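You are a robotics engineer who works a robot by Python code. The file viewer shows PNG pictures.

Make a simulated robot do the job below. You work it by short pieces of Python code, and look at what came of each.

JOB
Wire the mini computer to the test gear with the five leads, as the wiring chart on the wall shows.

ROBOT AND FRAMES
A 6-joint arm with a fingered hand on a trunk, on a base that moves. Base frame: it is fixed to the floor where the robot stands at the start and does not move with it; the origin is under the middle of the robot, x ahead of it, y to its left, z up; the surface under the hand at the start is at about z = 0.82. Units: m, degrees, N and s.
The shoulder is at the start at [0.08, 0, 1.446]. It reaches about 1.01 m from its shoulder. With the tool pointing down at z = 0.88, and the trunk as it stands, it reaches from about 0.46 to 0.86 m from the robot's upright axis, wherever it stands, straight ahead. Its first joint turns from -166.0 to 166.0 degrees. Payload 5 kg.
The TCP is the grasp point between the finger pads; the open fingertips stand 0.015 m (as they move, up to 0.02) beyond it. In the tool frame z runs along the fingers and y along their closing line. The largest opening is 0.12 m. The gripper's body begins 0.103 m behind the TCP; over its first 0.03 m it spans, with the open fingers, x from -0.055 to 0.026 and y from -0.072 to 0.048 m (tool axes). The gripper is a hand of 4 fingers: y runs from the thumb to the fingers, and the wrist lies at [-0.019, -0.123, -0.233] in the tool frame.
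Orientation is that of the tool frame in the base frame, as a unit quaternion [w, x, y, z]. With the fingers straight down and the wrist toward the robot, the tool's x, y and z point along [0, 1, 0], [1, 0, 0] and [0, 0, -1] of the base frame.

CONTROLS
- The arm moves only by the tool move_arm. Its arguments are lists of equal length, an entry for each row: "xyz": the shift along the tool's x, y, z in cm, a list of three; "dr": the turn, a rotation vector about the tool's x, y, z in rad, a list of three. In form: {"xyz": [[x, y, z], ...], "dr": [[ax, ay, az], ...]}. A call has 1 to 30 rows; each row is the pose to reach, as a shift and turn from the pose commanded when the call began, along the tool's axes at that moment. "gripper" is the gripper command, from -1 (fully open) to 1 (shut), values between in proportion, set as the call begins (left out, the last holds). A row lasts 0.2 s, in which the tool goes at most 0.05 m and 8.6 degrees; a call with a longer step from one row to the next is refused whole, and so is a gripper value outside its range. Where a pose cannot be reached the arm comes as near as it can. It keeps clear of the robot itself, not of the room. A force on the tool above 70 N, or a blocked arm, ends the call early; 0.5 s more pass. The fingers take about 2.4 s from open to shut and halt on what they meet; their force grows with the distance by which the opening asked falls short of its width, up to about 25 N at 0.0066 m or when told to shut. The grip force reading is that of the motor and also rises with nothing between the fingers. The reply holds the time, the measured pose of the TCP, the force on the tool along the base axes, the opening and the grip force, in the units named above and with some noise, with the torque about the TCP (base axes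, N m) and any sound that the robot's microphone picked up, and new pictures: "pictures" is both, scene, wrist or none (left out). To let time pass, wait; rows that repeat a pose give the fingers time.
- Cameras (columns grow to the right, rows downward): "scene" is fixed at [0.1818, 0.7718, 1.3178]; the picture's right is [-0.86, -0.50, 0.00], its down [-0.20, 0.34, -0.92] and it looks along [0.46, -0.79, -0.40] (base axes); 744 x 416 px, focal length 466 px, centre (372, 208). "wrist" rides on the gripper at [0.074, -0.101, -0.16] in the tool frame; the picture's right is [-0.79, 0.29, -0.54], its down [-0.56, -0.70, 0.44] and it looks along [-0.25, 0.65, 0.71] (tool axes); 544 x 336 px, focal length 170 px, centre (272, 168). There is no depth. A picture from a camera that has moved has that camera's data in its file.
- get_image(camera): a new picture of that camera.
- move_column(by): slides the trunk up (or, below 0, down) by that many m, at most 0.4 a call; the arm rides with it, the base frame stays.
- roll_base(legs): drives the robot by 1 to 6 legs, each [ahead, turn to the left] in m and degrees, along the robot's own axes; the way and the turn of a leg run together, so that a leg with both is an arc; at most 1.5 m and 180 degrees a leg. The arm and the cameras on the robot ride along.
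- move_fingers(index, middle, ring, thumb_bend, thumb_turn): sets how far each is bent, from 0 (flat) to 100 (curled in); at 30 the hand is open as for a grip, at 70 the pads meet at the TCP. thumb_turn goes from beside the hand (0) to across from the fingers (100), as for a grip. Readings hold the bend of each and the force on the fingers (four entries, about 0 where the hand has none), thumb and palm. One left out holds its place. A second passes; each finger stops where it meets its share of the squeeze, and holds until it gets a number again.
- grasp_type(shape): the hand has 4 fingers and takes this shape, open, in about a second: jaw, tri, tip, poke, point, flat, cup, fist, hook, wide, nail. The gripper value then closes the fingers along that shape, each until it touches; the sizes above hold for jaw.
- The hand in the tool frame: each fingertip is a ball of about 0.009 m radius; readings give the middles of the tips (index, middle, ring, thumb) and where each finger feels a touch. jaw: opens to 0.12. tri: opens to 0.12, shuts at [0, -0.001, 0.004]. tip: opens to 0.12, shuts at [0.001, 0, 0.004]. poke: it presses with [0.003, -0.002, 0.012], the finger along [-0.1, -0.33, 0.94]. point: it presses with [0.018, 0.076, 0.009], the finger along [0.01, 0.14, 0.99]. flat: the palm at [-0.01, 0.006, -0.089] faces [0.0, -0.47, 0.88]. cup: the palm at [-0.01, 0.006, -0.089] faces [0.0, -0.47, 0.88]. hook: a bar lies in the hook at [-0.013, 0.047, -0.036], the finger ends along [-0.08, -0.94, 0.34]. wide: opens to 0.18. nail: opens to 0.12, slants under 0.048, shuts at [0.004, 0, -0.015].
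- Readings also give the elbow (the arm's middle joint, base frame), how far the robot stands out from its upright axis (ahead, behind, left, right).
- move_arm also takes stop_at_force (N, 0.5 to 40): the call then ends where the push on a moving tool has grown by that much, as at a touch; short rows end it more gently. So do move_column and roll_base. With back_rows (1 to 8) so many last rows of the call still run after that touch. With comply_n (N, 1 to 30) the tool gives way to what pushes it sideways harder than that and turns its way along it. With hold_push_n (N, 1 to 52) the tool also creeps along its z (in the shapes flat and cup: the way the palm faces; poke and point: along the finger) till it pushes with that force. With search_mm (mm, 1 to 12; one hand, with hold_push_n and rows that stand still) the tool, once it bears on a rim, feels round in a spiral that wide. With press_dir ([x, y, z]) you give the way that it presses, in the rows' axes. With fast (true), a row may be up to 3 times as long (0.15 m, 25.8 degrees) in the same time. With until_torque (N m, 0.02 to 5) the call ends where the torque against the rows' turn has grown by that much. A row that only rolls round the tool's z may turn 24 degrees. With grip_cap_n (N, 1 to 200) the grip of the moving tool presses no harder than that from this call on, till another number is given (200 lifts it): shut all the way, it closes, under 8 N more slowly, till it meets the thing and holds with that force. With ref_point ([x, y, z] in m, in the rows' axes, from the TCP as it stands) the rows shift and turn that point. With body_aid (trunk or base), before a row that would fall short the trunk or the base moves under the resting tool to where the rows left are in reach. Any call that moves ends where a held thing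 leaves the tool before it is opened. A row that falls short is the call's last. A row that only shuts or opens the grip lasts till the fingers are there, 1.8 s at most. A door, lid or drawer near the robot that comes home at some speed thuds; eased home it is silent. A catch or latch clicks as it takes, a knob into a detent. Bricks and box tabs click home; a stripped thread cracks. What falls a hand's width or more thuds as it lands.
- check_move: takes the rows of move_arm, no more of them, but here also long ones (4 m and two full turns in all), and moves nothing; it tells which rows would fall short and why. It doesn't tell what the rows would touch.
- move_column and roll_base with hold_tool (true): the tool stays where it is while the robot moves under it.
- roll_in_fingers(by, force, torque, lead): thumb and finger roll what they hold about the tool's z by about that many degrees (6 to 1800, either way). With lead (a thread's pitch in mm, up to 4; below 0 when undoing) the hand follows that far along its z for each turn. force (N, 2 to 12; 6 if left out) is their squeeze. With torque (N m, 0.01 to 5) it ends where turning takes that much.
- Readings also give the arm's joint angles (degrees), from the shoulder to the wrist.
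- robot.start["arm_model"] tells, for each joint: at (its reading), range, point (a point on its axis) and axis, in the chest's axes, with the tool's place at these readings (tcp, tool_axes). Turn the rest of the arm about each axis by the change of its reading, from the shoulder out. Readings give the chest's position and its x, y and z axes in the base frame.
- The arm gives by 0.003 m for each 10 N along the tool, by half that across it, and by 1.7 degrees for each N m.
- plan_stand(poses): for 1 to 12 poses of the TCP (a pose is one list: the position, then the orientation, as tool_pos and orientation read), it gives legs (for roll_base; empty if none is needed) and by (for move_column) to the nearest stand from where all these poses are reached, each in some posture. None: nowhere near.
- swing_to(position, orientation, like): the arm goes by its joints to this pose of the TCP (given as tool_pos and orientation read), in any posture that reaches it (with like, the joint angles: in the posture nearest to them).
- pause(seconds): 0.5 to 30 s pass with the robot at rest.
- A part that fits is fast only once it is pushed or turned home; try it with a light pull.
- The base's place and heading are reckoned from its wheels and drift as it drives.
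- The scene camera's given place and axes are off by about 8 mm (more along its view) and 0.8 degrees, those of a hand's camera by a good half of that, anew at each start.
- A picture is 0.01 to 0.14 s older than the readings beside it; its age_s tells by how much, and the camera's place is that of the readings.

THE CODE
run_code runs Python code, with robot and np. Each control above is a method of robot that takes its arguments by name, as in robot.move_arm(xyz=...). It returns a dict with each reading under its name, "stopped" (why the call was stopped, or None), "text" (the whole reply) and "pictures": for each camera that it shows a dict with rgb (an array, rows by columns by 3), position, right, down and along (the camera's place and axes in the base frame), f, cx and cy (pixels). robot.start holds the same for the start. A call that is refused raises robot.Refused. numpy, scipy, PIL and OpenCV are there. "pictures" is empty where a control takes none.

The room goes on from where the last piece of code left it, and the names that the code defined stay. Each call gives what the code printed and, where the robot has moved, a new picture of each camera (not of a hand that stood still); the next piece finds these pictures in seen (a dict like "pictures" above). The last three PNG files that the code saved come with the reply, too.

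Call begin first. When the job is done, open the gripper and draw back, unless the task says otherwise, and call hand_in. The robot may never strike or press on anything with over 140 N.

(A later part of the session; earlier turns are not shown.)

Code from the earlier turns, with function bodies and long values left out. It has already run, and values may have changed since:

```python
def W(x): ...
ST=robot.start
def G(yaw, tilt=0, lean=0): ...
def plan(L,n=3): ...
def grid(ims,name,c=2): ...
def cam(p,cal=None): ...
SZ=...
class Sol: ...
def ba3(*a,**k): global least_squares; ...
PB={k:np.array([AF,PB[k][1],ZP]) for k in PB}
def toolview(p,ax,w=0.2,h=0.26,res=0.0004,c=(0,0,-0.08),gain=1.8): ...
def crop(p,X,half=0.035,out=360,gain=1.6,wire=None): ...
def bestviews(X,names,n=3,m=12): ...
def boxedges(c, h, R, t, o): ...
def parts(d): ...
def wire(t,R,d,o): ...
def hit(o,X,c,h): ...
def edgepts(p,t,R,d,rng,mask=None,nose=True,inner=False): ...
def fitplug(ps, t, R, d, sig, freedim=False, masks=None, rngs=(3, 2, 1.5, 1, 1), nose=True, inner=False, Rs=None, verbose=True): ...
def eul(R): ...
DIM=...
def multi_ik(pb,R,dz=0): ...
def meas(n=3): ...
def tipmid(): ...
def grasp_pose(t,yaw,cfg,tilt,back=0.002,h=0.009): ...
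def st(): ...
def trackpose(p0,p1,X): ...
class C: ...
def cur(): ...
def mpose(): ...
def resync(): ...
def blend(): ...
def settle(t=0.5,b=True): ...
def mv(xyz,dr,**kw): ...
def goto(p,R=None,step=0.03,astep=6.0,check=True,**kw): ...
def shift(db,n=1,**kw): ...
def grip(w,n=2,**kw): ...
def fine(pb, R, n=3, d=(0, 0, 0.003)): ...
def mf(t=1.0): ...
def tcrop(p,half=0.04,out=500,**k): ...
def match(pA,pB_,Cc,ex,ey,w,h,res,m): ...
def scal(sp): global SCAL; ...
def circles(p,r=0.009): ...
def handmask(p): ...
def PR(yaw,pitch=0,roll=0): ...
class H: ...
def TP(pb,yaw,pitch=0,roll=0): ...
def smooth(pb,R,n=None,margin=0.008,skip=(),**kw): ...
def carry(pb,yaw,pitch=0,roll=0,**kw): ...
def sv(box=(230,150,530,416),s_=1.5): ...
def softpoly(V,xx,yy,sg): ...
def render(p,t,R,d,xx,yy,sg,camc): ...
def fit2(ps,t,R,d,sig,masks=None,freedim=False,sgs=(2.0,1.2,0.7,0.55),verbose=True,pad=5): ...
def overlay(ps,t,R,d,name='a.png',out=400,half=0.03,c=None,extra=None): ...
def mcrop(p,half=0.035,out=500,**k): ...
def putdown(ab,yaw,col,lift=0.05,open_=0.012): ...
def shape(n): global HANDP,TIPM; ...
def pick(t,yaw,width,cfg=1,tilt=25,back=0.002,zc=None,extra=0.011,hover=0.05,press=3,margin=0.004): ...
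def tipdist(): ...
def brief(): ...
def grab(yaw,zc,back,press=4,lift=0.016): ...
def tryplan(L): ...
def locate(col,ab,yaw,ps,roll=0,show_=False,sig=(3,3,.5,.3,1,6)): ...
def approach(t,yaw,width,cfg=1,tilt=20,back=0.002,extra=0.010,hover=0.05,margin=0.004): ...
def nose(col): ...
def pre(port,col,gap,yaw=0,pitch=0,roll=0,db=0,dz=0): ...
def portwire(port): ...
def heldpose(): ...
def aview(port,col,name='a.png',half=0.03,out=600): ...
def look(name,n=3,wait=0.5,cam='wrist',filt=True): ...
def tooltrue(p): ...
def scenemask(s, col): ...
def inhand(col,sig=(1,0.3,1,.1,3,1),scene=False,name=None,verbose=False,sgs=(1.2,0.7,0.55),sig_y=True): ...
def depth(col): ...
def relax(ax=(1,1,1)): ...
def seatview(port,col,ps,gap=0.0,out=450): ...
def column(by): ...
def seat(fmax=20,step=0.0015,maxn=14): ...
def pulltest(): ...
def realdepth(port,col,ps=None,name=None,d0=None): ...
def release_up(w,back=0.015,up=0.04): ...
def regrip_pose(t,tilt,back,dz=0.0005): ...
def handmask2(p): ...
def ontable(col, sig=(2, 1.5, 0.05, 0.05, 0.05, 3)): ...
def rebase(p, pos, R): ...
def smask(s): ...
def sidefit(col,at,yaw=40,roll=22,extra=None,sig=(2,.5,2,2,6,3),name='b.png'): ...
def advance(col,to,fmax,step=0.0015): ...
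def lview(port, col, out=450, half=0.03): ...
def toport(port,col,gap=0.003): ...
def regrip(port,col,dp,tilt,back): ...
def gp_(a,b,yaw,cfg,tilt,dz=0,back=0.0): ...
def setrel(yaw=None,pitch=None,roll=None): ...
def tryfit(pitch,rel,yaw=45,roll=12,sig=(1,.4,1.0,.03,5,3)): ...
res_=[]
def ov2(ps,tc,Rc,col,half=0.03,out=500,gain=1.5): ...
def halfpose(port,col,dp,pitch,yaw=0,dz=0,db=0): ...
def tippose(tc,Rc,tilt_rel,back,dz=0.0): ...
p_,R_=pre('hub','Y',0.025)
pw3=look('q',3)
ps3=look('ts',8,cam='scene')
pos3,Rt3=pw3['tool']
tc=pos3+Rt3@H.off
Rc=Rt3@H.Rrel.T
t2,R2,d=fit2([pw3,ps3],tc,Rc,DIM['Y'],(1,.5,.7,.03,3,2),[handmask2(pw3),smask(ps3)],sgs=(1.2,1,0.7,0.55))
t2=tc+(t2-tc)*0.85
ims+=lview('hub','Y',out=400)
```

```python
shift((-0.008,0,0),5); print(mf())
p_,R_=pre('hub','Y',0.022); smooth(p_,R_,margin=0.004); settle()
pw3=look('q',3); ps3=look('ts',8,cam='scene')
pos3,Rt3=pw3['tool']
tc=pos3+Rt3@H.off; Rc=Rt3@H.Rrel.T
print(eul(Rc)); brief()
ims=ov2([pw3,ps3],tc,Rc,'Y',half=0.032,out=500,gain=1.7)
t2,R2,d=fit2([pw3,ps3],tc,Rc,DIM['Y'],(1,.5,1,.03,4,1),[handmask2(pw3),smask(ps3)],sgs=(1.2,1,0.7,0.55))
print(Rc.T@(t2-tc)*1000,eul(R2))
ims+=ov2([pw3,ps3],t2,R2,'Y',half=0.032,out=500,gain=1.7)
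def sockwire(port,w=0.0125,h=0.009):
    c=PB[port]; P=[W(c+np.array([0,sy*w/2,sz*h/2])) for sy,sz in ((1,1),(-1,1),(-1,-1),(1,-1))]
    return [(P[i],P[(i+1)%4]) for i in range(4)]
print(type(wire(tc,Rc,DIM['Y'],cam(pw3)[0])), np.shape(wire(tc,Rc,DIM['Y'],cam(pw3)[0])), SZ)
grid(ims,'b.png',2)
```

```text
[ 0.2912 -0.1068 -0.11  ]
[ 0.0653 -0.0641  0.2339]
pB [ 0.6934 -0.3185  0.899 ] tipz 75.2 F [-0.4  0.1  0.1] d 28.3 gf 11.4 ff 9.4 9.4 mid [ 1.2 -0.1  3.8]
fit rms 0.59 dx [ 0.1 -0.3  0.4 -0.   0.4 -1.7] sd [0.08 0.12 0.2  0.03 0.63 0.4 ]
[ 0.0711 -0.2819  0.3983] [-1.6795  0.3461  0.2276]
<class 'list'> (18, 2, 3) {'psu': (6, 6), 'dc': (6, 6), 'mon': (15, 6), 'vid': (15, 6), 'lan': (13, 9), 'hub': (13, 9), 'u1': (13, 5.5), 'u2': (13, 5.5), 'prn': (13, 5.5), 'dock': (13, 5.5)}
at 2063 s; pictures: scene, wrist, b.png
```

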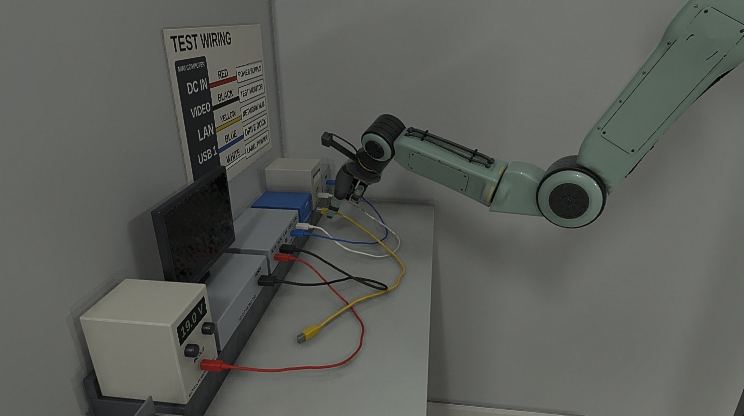

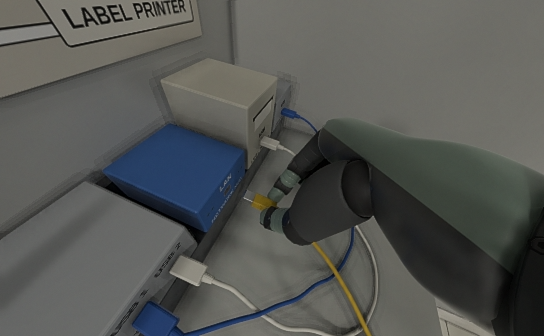

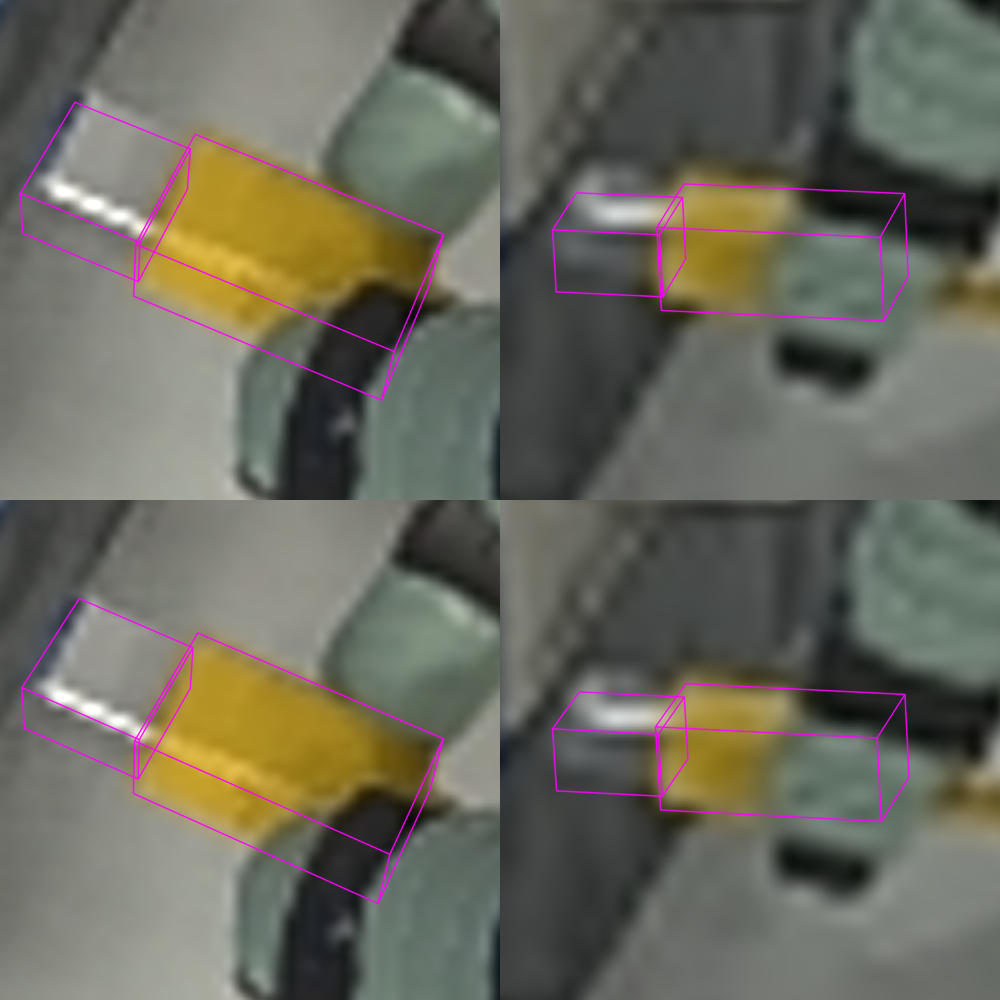

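```python
hy=eul(Rt3@G(0,0,0).T@PR(0,0,0))[0]; print(hy)
tmid=pos3+Rt3@np.array([0.0011,-0.0002,0.0039])
ims=[]
for pt,yw in ((-9,hy-0.5),(-6,hy-2)):
    R0=PR(yw,-pt,0); t0=tmid+R0@np.array([0.0075,0.0005,0.0])
    t2,R2,d=fit2([pw3,ps3],t0,R0,DIM['Y'],(1.5,.5,1.5,.03,1.0,.3),[handmask2(pw3),smask(ps3)],sgs=(1.2,1,0.7,0.55))
    print(R2.T@(t2-tmid)*1000,eul(R2))
    ims+=ov2([pw3,ps3],t2,R2,'Y',half=0.032,out=500,gain=1.7); res_.append((t2,R2))
grid(ims,'b.png',2)
```

```text
3.7946588284121634
fit rms 0.59 dx [ 1.3 -0.3 -2.4 -0.  -0.3 -0.1] sd [0.06 0.11 0.18 0.03 0.52 0.25]
[ 8.7471  0.2528 -2.4237] [ 3.1907 -9.3443  0.0132]
fit rms 0.59 dx [ 1.2  0.2 -1.6 -0.  -0.6 -0.1] sd [0.07 0.11 0.19 0.03 0.53 0.25]
[ 8.6453  0.6714 -1.6505] [ 1.7223 -6.6355  0.0071]
at 2063 s; pictures: b.png
```

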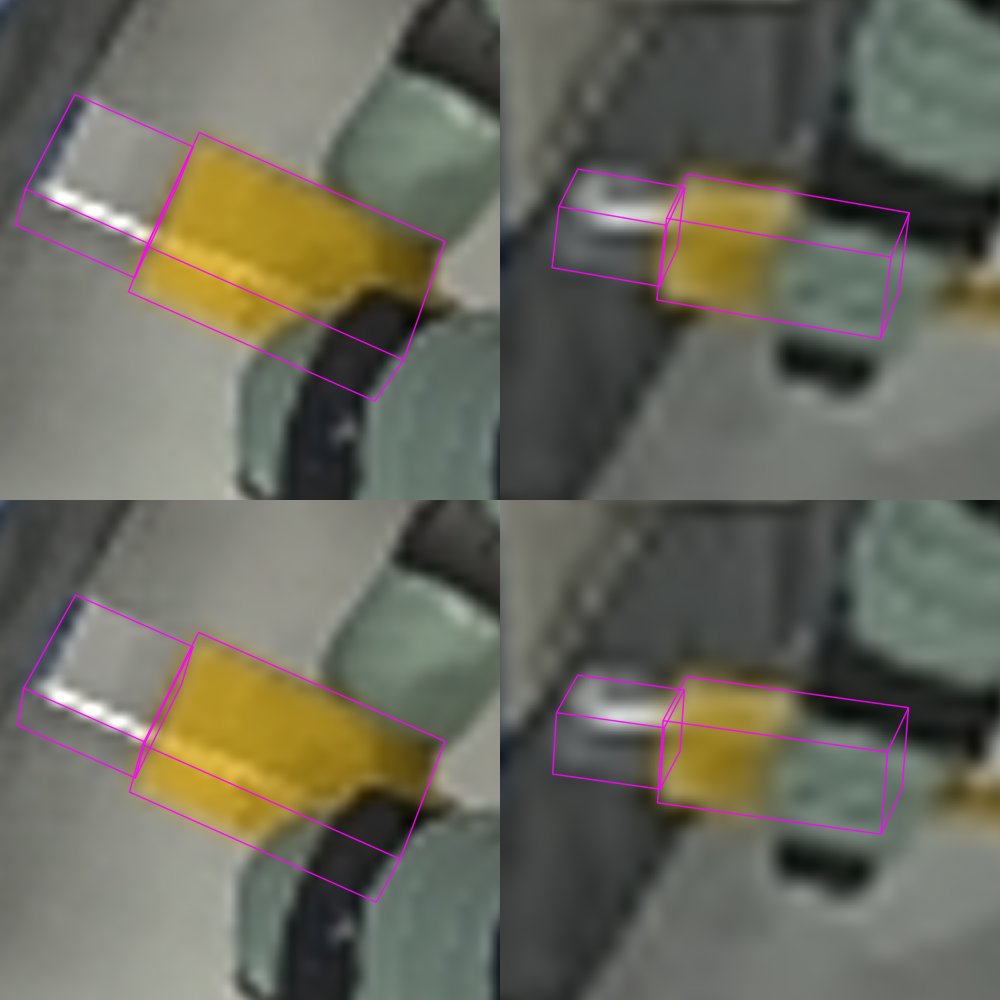

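```python
t2,R2=res_[-2]
H.off=Rt3.T@(t2-pos3); H.Rrel=R2.T@Rt3; H.ref=pw3
plan([pre('hub','Y',-0.008),pre('lan','Y',0.02),pre('lan','Y',-0.016)],6)
ims=toport('hub','Y')
advance('Y',5,4.5)
ims+=lview('hub','Y',out=400)
print(mf()); brief()
grid(ims,'lv.png',2)
```

```text
[ 0.723 -0.316  0.902] [ -5.  31.   0.  72. -30. -76.  79.] err 0.0 [(0.018, 'tips', 'low'), (0.019, 'index', 'low'), (0.021, 'thumb', 'low'), (0.026, 'tips', 'rail'), (0.029, 'index', 'prn'), (0.037, 'thumb', 'rail')]
[ 0.695 -0.162  0.902] [-21.  23.   0.  85. -36. -88.  89.] err 0.0 [(0.046, 'tips', 'low'), (0.047, 'index', 'low'), (0.049, 'thumb', 'low'), (0.05, 'tips', 'rail'), (0.058, 'thumb', 'rail'), (0.059, 'index', 'rail')]
[ 0.731 -0.162  0.902] [-21.  28.   0.  76. -36. -86.  91.] err 0.0 [(0.01, 'tips', 'low'), (0.011, 'index', 'low'), (0.013, 'thumb', 'low'), (0.021, 'tips', 'rail'), (0.031, 'cam', 'monitor'), (0.032, 'thumb', 'rail')]
pB [ 0.7143 -0.3164  0.9015] tipz 77.0 F [-0.9 -0.2 -0.3] d 27.4 gf 11.7 ff 10.0 10.4 mid [ 0.7 -0.4  3.9]
[(0.4, (0.1, -0.1, -0.4)), (1.9, (-0.2, -0.1, -0.3)), (3.4, (-1.8, -0.2, -0.4)), (4.9, (-2.1, -0.8, -0.1))]
hand says depth 4.4
[-3.0833 -0.2108 -0.1   ]
pB [ 0.7203 -0.3168  0.9018] tipz 77.3 F [-3.1 -0.2 -0.1] d 26.3 gf 25.5 ff 22.5 22.0 mid [ 1.4 -0.2  4.2]
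at 2076 s; pictures: scene, wrist, lv.png
```

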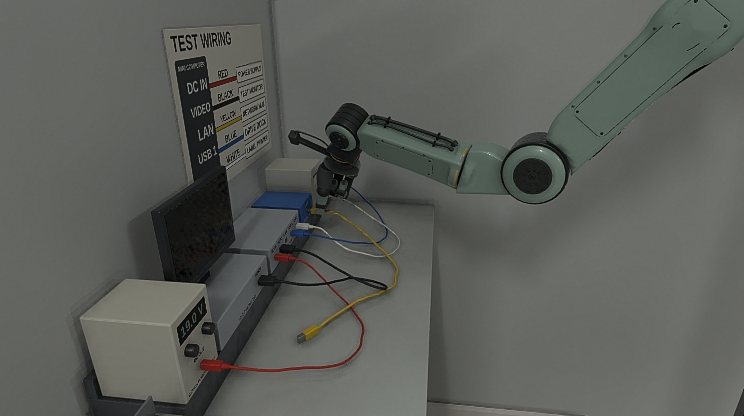

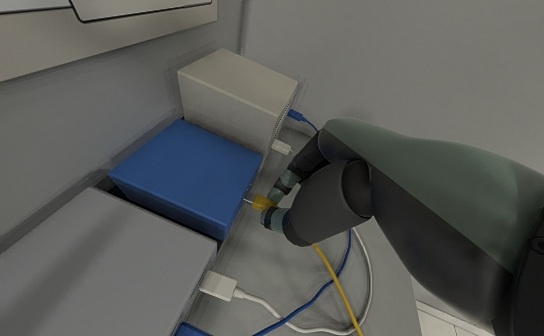

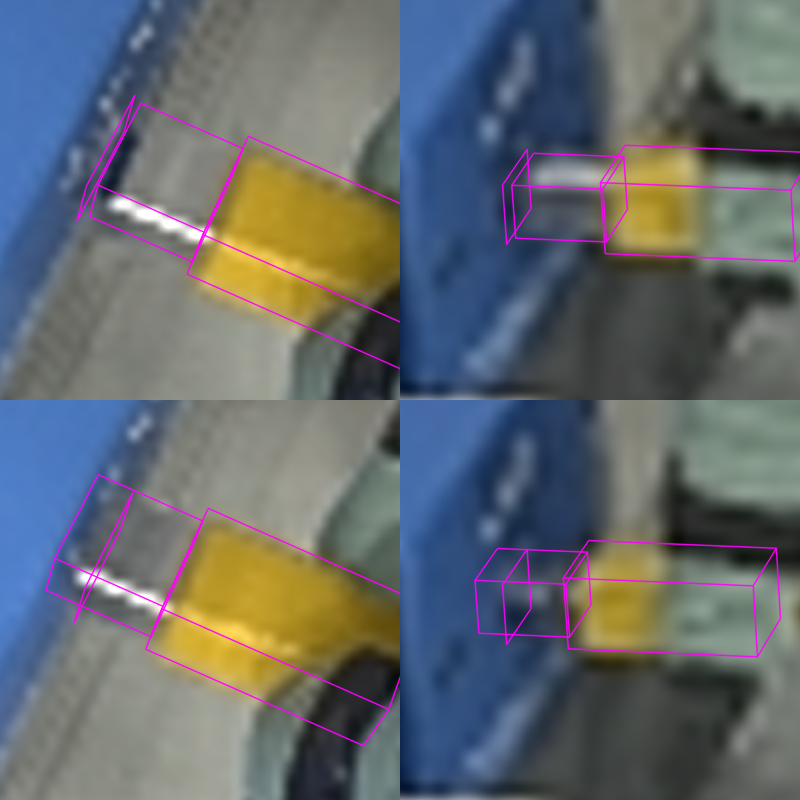

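```python
advance('Y',10.5,8.5)
ims=lview('hub','Y',out=450)
print(mf()); brief()
grid(ims,'lv.png',2)
```

```text
[(6.4, (-4.3, -1.2, -0.1)), (7.9, (-5.6, -2.0, -0.2)), (9.4, (-5.3, -1.4, -0.4)), (10.9, (-6.4, -1.5, 0.1))]
hand says depth 7.3
[-6.4126 -1.832   0.27  ]
pB [ 0.7263 -0.3168  0.9018] tipz 77.6 F [-6.4 -1.8  0.3] d 27.4 gf 24.5 ff 23.2 21.5 mid [ 0.8 -0.7  3.6]
at 2082 s; pictures: scene, wrist, lv.png
```

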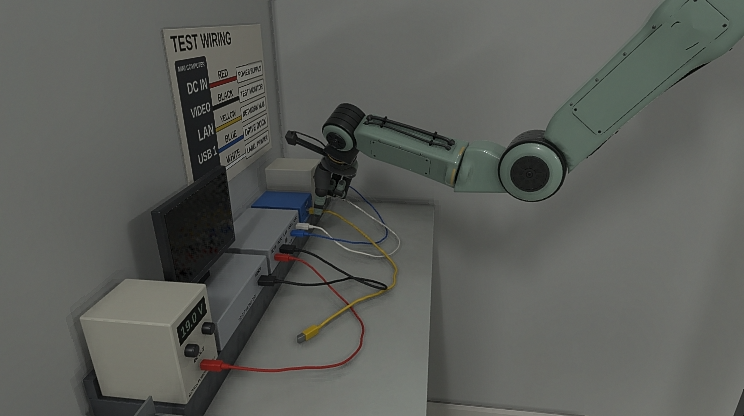

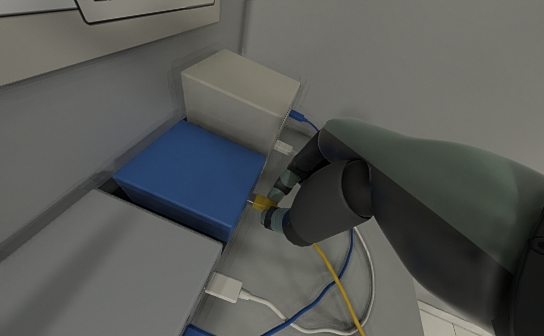

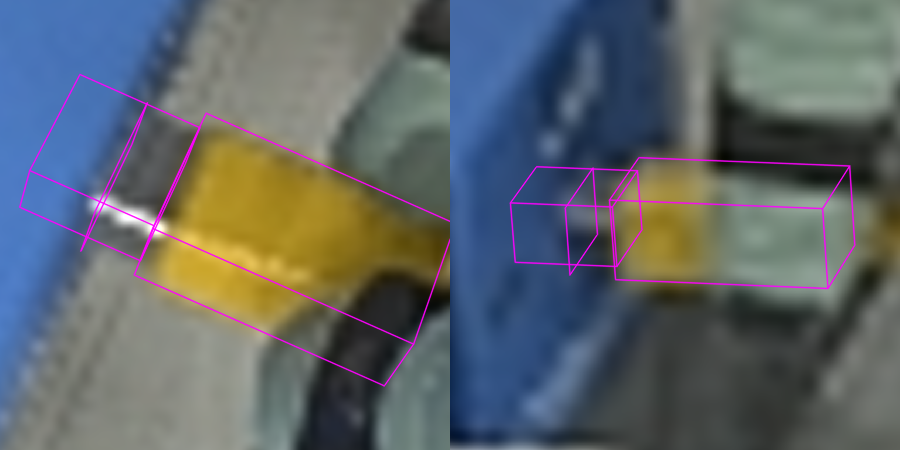

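```python
relax(); resync()
log=[]
for i in range(7):
    shift((-0.0015,0,0.0),1); log.append(np.round(mf(),1).tolist())
print(log)
shift((-0.015,0,0),3)
H.off=H.off+H.Rrel.T@np.array([-0.0006,0.0005,0])
carry((0.698,-0.30,0.93),0,margin=0.004)
carry((0.698,-0.23,0.94),0,margin=0.004)
carry((0.70,-0.161,0.935),0,margin=0.004); settle()
pw3=look('q',3); ps3=look('ts',8,cam='scene')
pos3,Rt3=pw3['tool']
tc=pos3+Rt3@H.off; Rc=Rt3@H.Rrel.T
print(eul(Rc)); brief()
grid(ov2([pw3,ps3],tc,Rc,'Y',half=0.036,out=560,gain=1.7),'b.png',2)
```

```text
[[1.1, -0.6, 0.1], [-0.8, 1.4, -0.3], [0.6, 1.3, -0.3], [-0.7, -0.1, -0.2], [0.3, 0.1, -0.3], [-0.4, -0.3, -0.1], [0.1, 0.0, -0.1]]
[-0.138  -0.3078 -0.0601]
pB [ 0.6902 -0.1629  0.9396] tipz 115.6 F [ 0.3 -0.  -0.7] d 23.9 gf 11.4 ff 8.7 8.6 mid [ 1.4 -0.3  3.6]
at 2105 s; pictures: scene, wrist, b.png
```

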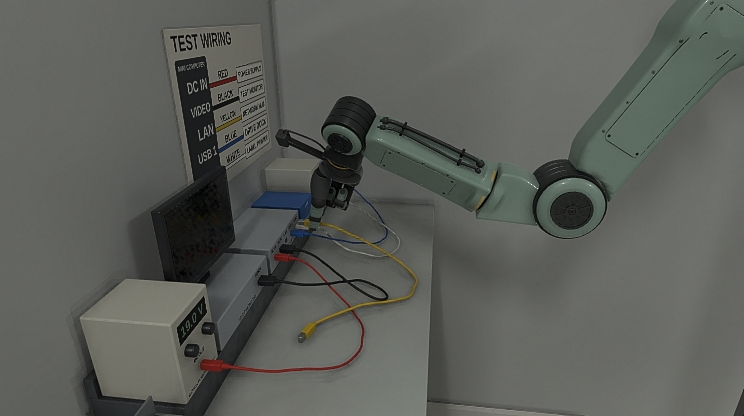

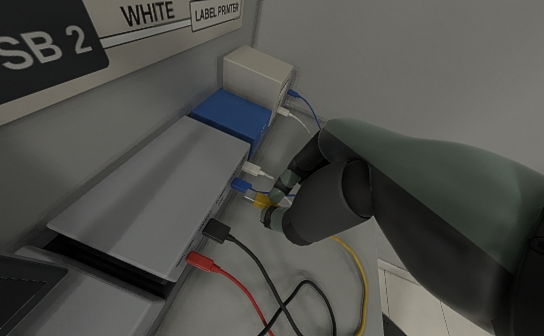

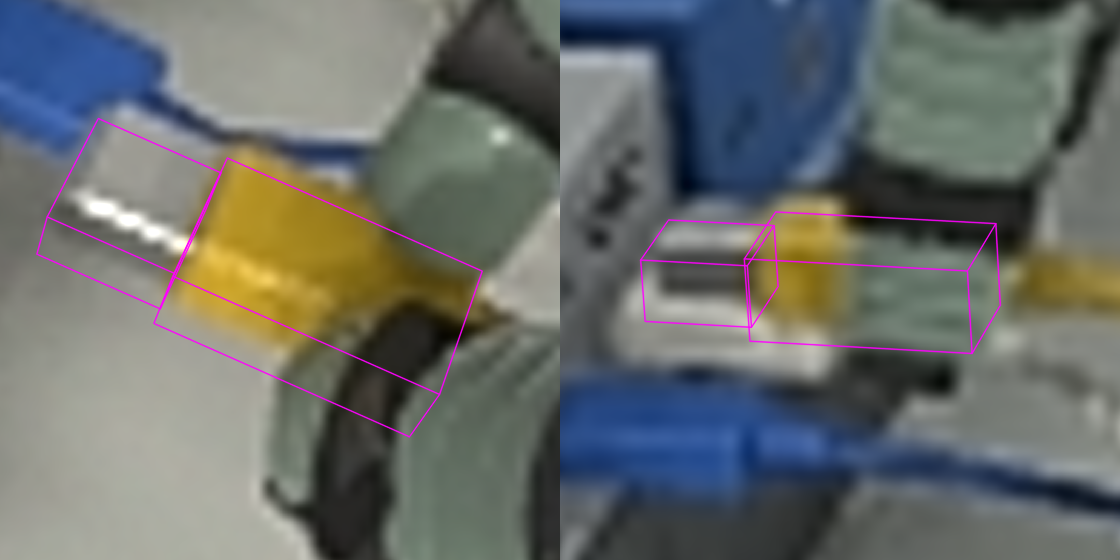

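```python
print(ST['gripper_width'], ST['touch'], ST['fingertips'], ST['finger forces'], ST['bend'])
hy=eul(Rt3@G(0,0,0).T@PR(0,0,0))[0]; print(hy)
tmid=pos3+Rt3@np.array([0.0011,-0.0002,0.0039])
ims=[];res_=[]
for key,rl in (('Y',0),('Y',25),('Ys',0)):
    R0=PR(hy-0.5,2,rl); t0=tmid+R0@np.array([0.008,0.0,0.0])
    t2,R2,d=fit2([pw3,ps3],t0,R0,DIM[key],(1.5,.7,1.5,8,3.0,.7),[handmask2(pw3),smask(ps3)],sgs=(1.2,1,0.7,0.55))
    print(key,R2.T@(t2-tmid)*1000,eul(R2))
    ims+=ov2([pw3,ps3],t2,R2,key,half=0.032,out=420,gain=1.7); res_.append((t2,R2))
grid(ims,'b.png',2)
```

```text
0.0113 [[0.0027, 0.0089, 0.0028], None, None, [0.0012, -0.0047, 0.0031]] [[0.0018, 0.0117, 0.004], [-0.0114, -0.0018, -0.0699], [-0.0326, -0.0051, -0.0782], [0.0011, -0.0122, 0.0033]] [8.7, 0.0, 0.0, 0.1, 8.6, 0.1] [68.0, 100.0, 100.0, 67.0, 100.0]
0.4509018312660982
fit rms 0.68 dx [  1.   -1.5  -4.  -10.8  -6.5  -0.6] sd [0.07 0.15 0.24 0.85 0.75 0.36]
Y [ 8.4772 -0.4898 -5.2062] [  0.0113  -8.464  -10.8591]
fit rms 0.69 dx [ 0.6 -2.6 -2.  17.3 -5.1 -0.6] sd [0.07 0.22 0.15 0.58 0.31 0.47]
Y [ 8.5079 -3.1089 -1.839 ] [-3.3945 -5.8264 42.5813]
fit rms 0.69 dx [ 0.6 -0.5 -1.3 -9.8 -3.1 -3.2] sd [0.07 0.14 0.23 0.59 0.54 0.3 ]
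Ys [ 8.4865  0.2017 -1.7791] [-2.989  -5.4014 -9.662 ]
at 2105 s; pictures: b.png
```

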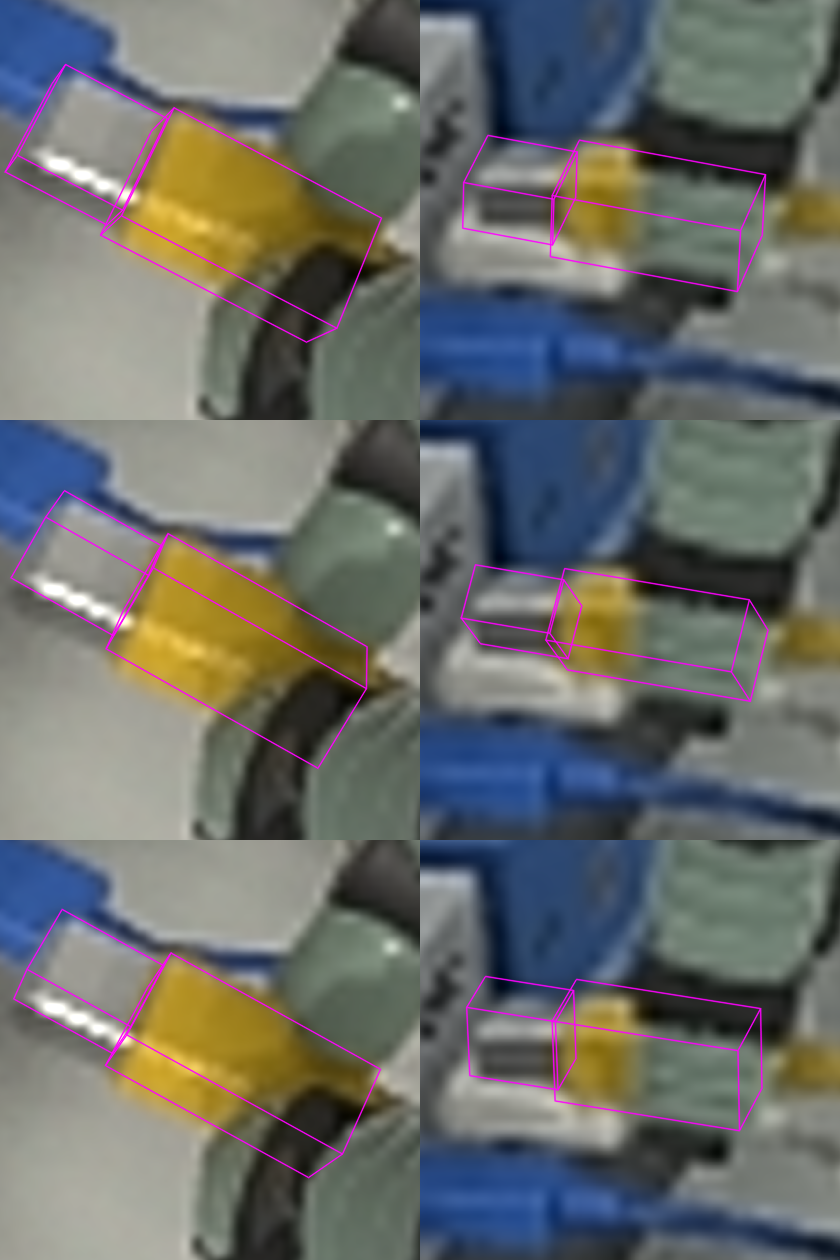

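```python
H.off=H.off+H.Rrel.T@np.array([-0.0003,-0.0018,0.0008])
p_,R_=pre('lan','Y',0.02); smooth(p_,R_,margin=0.004); settle()
print(mf())
pw3=look('q',3); ps3=look('ts',8,cam='scene')
pos3,Rt3=pw3['tool']
tc=pos3+Rt3@H.off; Rc=Rt3@H.Rrel.T
print(eul(Rc)); brief()
print(ST['gripper_width'], ST['touch'], ST['fingertips'])
ims=[crop(x,tc+Rc[:,0]*0.004,0.036,540,gain=1.7)[0] for x in (pw3,ps3)]
ims+=ov2([pw3,ps3],tc,Rc,'Y',half=0.036,out=540,gain=1.7)
grid(ims,'b.png',2)
```

```text
[ 0.1029  0.2281 -0.06  ]
[-0.1319  0.2337 -0.1845]
pB [ 0.6964 -0.1603  0.9009] tipz 76.6 F [ 0.1 -0.3 -0.4] d 23.9 gf 11.2 ff 8.2 8.2 mid [ 2.1 -0.3  4.2]
0.0094 [[0.0023, 0.0086, 0.0036], None, None, [0.0003, -0.0051, 0.0027]] [[0.0031, 0.0116, 0.005], [-0.0114, -0.0018, -0.0699], [-0.0326, -0.0051, -0.0782], [0.0011, -0.0122, 0.0033]]
at 2110 s; pictures: scene, wrist, b.png
```

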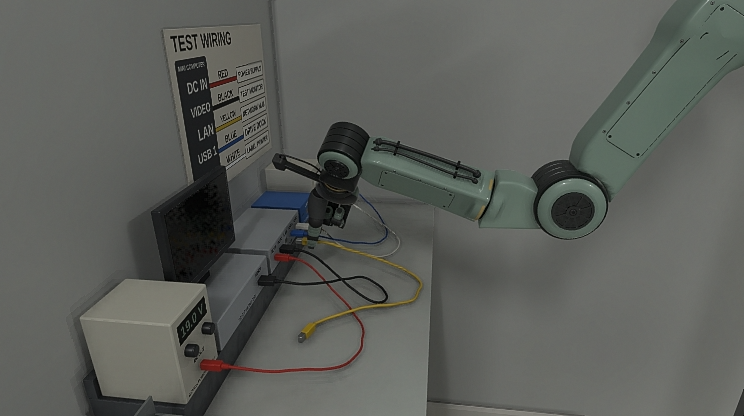

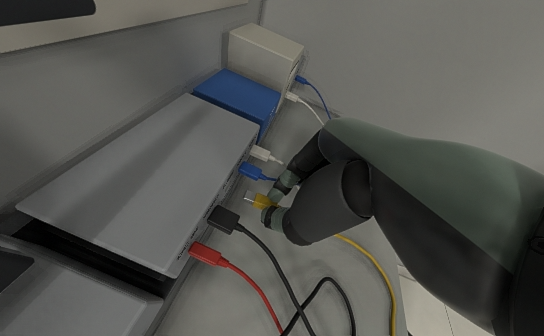

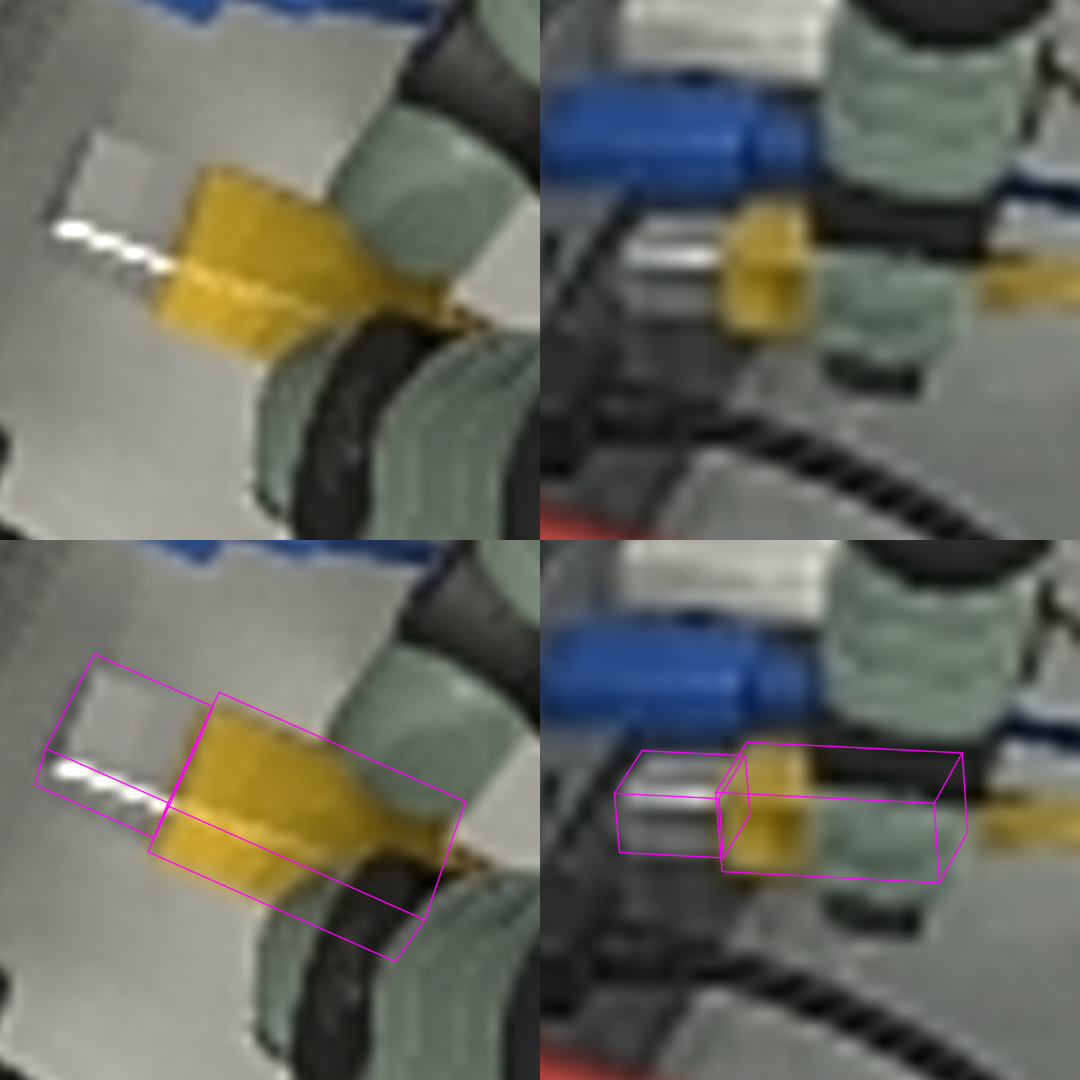

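```python
ims=[];res_=[]
for key,rl,sr in (('Y',0,.03),('Y',8,4),('Ys',0,.03)):
    R0=PR(3.5,0,rl); t0=tc+Rc@np.array([-0.0003,0.0005,-0.0003])
    t2,R2,d=fit2([pw3],t0,R0,DIM[key],(1.5,1.5,.1,sr,.1,3),[handmask2(pw3)],sgs=(1.2,1,0.7,0.55))
    print(key,Rc.T@(t2-tc)*1000,eul(R2))
    ims+=ov2([pw3,ps3],t2,R2,key,half=0.03,out=440,gain=1.7); res_.append((t2,R2))
grid(ims,'b.png',2)
```

```text
fit rms 0.6 dx [ 0.3  0.8 -0.  -0.  -0.  -6. ] sd [0.06 0.09 0.1  0.03 0.1  0.4 ]
Y [-0.0269  1.3493 -0.3311] [-2.4504 -0.0036 -0.003 ]
fit rms 0.61 dx [ -0.2   0.8  -0.   18.7  -0.  -11.2] sd [0.08 0.1  0.1  0.93 0.1  0.45]
Y [-0.5165  1.2746 -0.2197] [-7.1306  3.2821 26.4511]
fit rms 0.61 dx [ 0.2  0.8 -0.  -0.   0.  -8.4] sd [0.07 0.09 0.1  0.03 0.1  0.36]
Ys [-0.156   1.3341 -0.3098] [-4.889   0.0077 -0.0022]
at 2110 s; pictures: b.png
```

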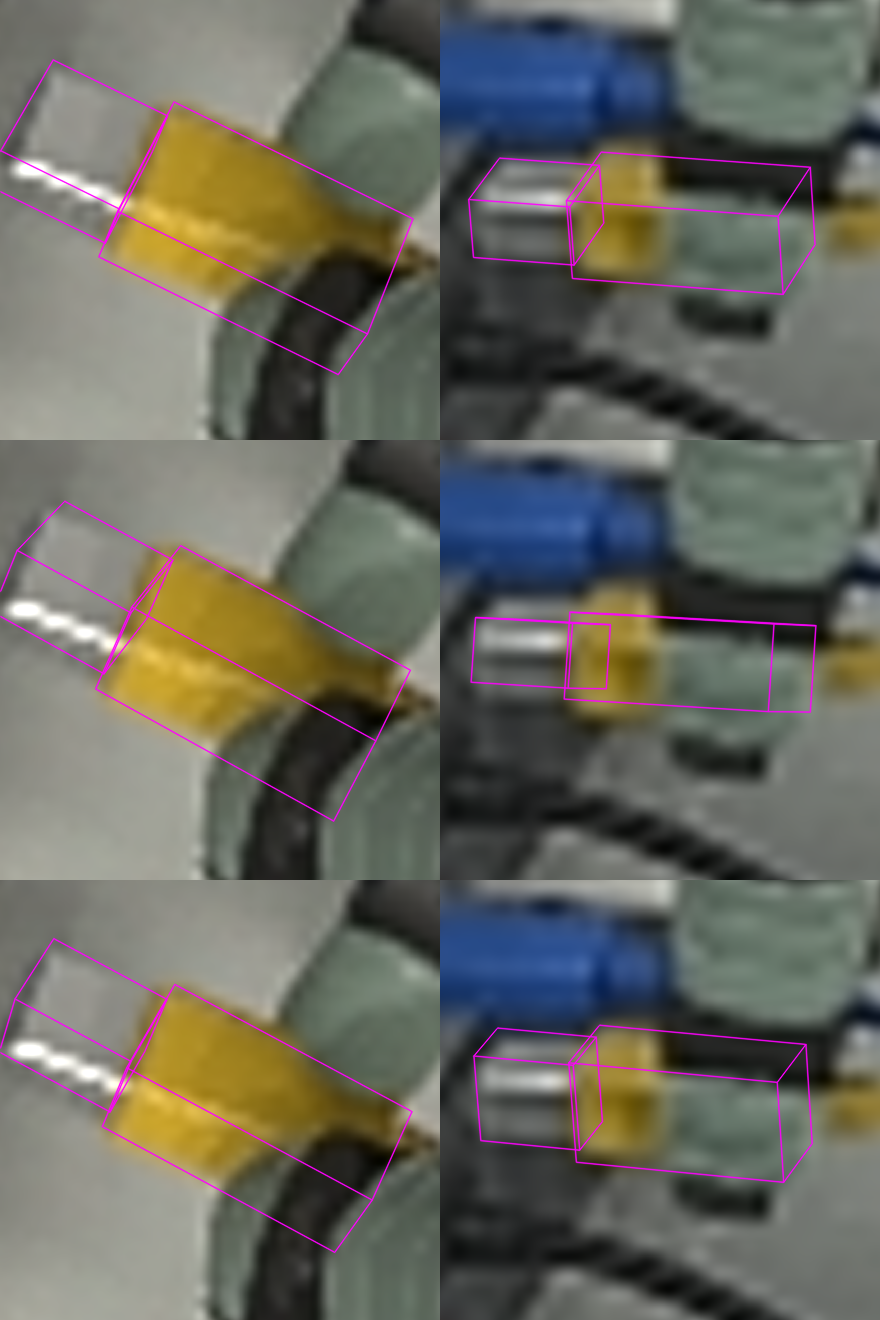

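```python
ims=[];res_=[]
for dd,yw in (((-0.0004,0.0003,-0.0003),2.0),((-0.0004,-0.0003,-0.0003),4.5)):
    t2=tc+Rc@np.array(dd); R2=PR(yw,0,0)
    ims+=ov2([pw3,ps3],t2,R2,'Y',half=0.034,out=540,gain=1.7); res_.append((t2,R2))
grid(ims,'b.png',2)
```

```text
at 2110 s; pictures: b.png
```

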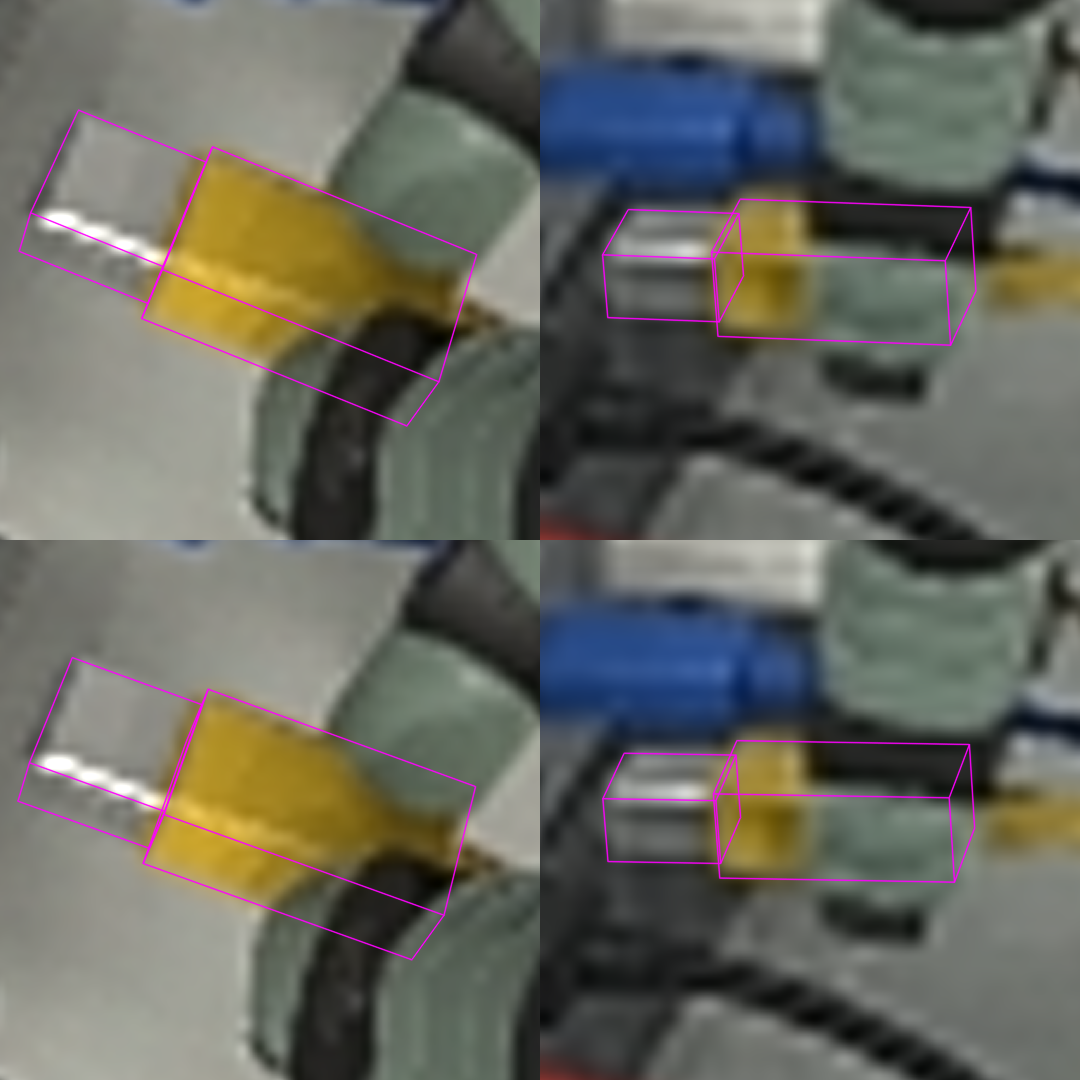

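```python
t2=tc+Rc@np.array((-0.0004,0.0002,-0.0002)); R2=PR(2.3,0,0)
H.off=Rt3.T@(t2-pos3); H.Rrel=R2.T@Rt3; H.ref=pw3
ims=toport('lan','Y')
print(ST['gripper_width'], ST['touch'])
grid(ims,'lv.png',2)
```

```text
pB [ 0.7157 -0.16    0.9009] tipz 76.9 F [-0.1  0.4 -0.5] d 24.8 gf 11.3 ff 9.3 9.2 mid [1.6 0.1 3.7]
0.0113 [[0.0022, 0.009, 0.0034], None, None, [0.0005, -0.0049, 0.0032]]
at 2117 s; pictures: scene, wrist, lv.png
```

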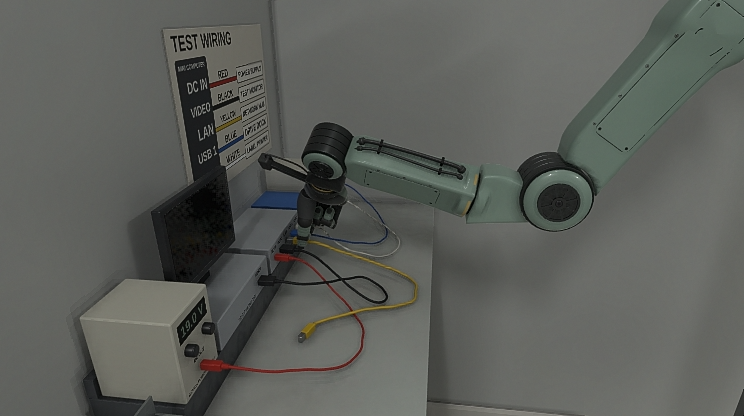

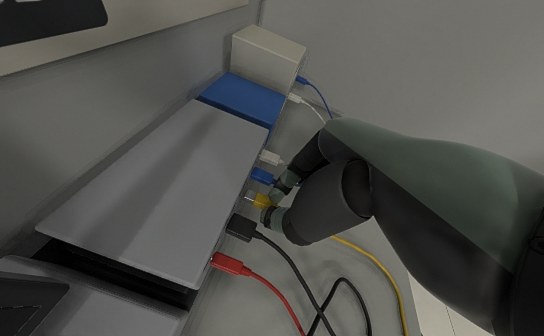

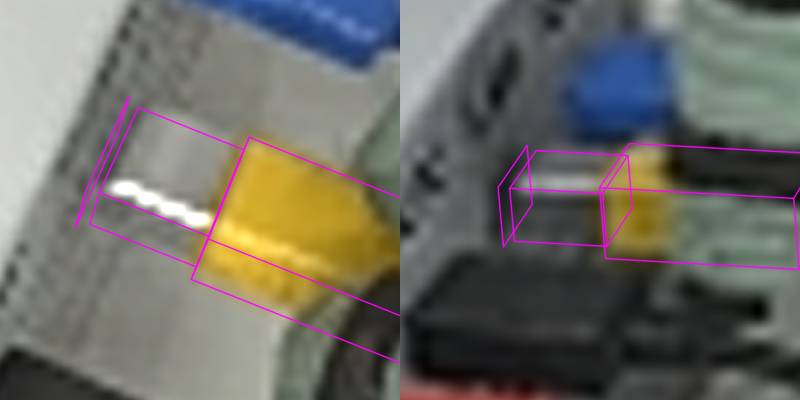

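```python
shift((0,0.0003,0),1)
advance('Y',5.5,4.5)
ims=lview('lan','Y',out=450)
print(mf()); brief(); print(ST['gripper_width'], ST['touch'])
grid(ims,'lv.png',2)
```

```text
[(0.1, (-0.3, -0.0, 0.1)), (1.6, (-0.1, -0.1, -0.1)), (3.1, (-0.3, 0.3, -0.5)), (4.6, (-2.6, -0.0, 0.3)), (6.1, (-4.8, -1.9, 0.2))]
hand says depth 4.1
[-4.5324 -0.9952  0.07  ]
pB [ 0.7228 -0.1596  0.9011] tipz 77.1 F [-4.5 -1.   0.1] d 23.3 gf 25.4 ff 23.1 22.9 mid [1.2 0.4 3.6]
0.0093 [[0.0013, 0.0086, 0.0035], None, None, [0.0006, -0.0042, 0.002]]
at 2125 s; pictures: scene, wrist, lv.png
```

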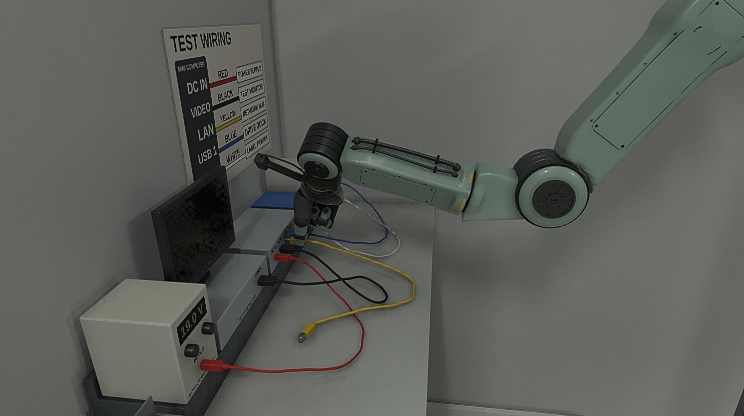

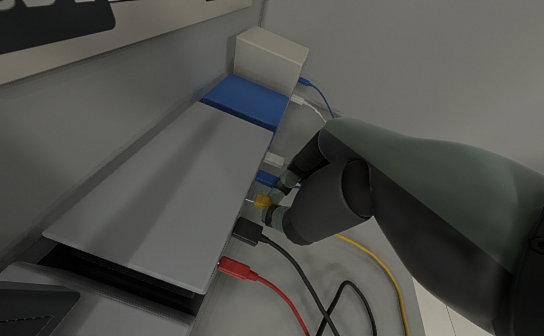

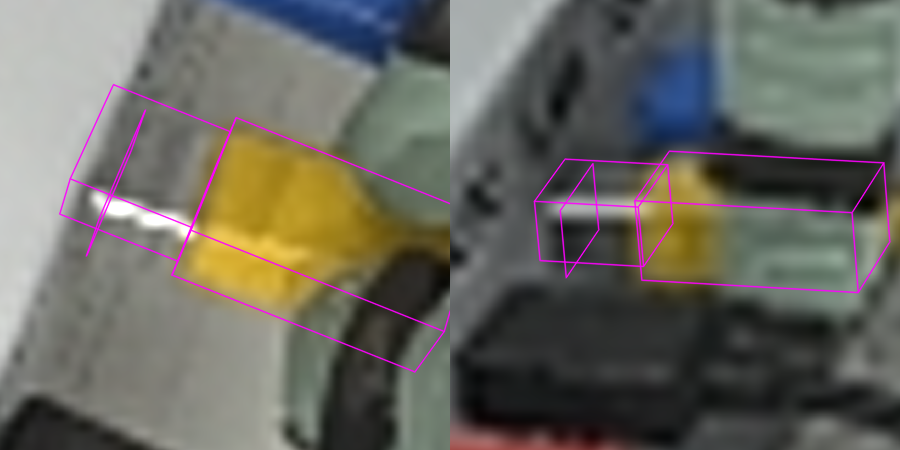

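```python
shift((0,-0.0003,0),1)
advance('Y',11.5,9)
ims=lview('lan','Y',out=450)
print(mf()); brief(); print(ST['gripper_width'], ST['touch'])
grid(ims,'lv.png',2)
```

```text
[(7.6, (-4.7, -0.1, 0.6)), (9.1, (-7.4, -0.6, 0.5)), (10.6, (-8.6, -0.1, 0.5)), (12.1, (-10.7, 1.1, 0.9))]
hand says depth 8.8
[-10.6442   1.0956   0.47  ]
pB [ 0.7288 -0.1599  0.9011] tipz 78.2 F [-10.6   1.1   0.5] d 23.2 gf 24.6 ff 21.1 23.2 mid [2.3 0.4 2.7]
0.0088 [[0.0032, 0.0093, 0.0038], None, None, [0.0016, -0.0047, 0.0037]]
at 2131 s; pictures: scene, wrist, lv.png
```

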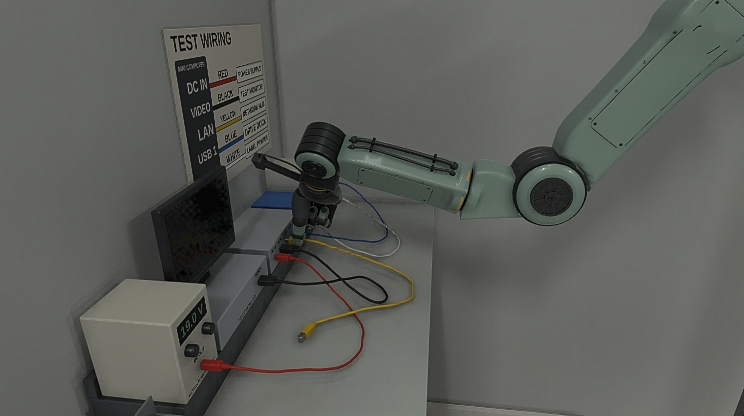

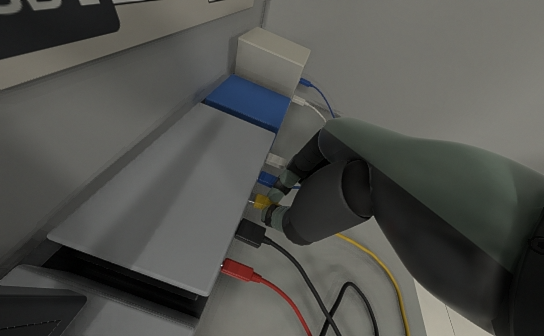

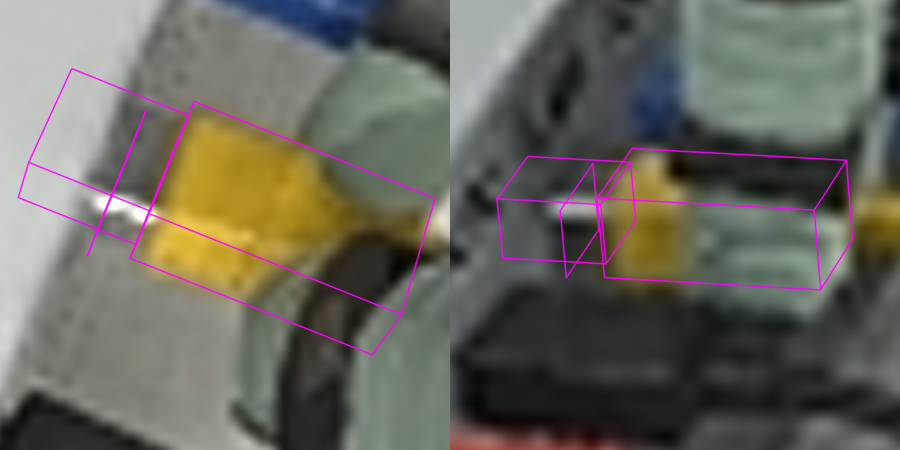

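```python
r=seat(22)
print(r, depth('Y'))
ims=lview('lan','Y')
print(mf()); brief()
if r:
    pulltest()
    ims+=lview('lan','Y')
grid(ims,'lv.png',2)
print(mf()); brief()
```

```text
[(-13.0, 1.8, 0.5), (-13.7, 1.5, 1.1), (-16.8, 2.2, 1.1), (-13.3, 1.7, 1.4), (-14.6, 1.1, 2.3), (-16.9, 1.7, 1.4), (-15.5, 1.2, 2.2), (-16.8, 1.2, 2.8), (-17.2, 1.4, 2.5), (-18.6, 1.4, 2.9), (-20.1, 2.8, 3.4), (-20.6, 3.3, 3.8), (-21.5, 3.0, 3.9)]
False 31.581412449890433
hand says depth 23.2
[-21.7686   3.5391   4.01  ]
pB [ 0.7483 -0.1599  0.9011] tipz 77.1 F [-21.8   3.5   4. ] d 24.5 gf 25.7 ff 20.5 25.9 mid [-2.9  0.2  2.2]
[-21.624    3.4699   3.54  ]
pB [ 0.7483 -0.1599  0.9011] tipz 77.1 F [-21.6   3.5   3.5] d 24.5 gf 25.0 ff 20.5 25.8 mid [-2.9  0.2  2.2]
at 2148 s; pictures: scene, wrist, lv.png
```

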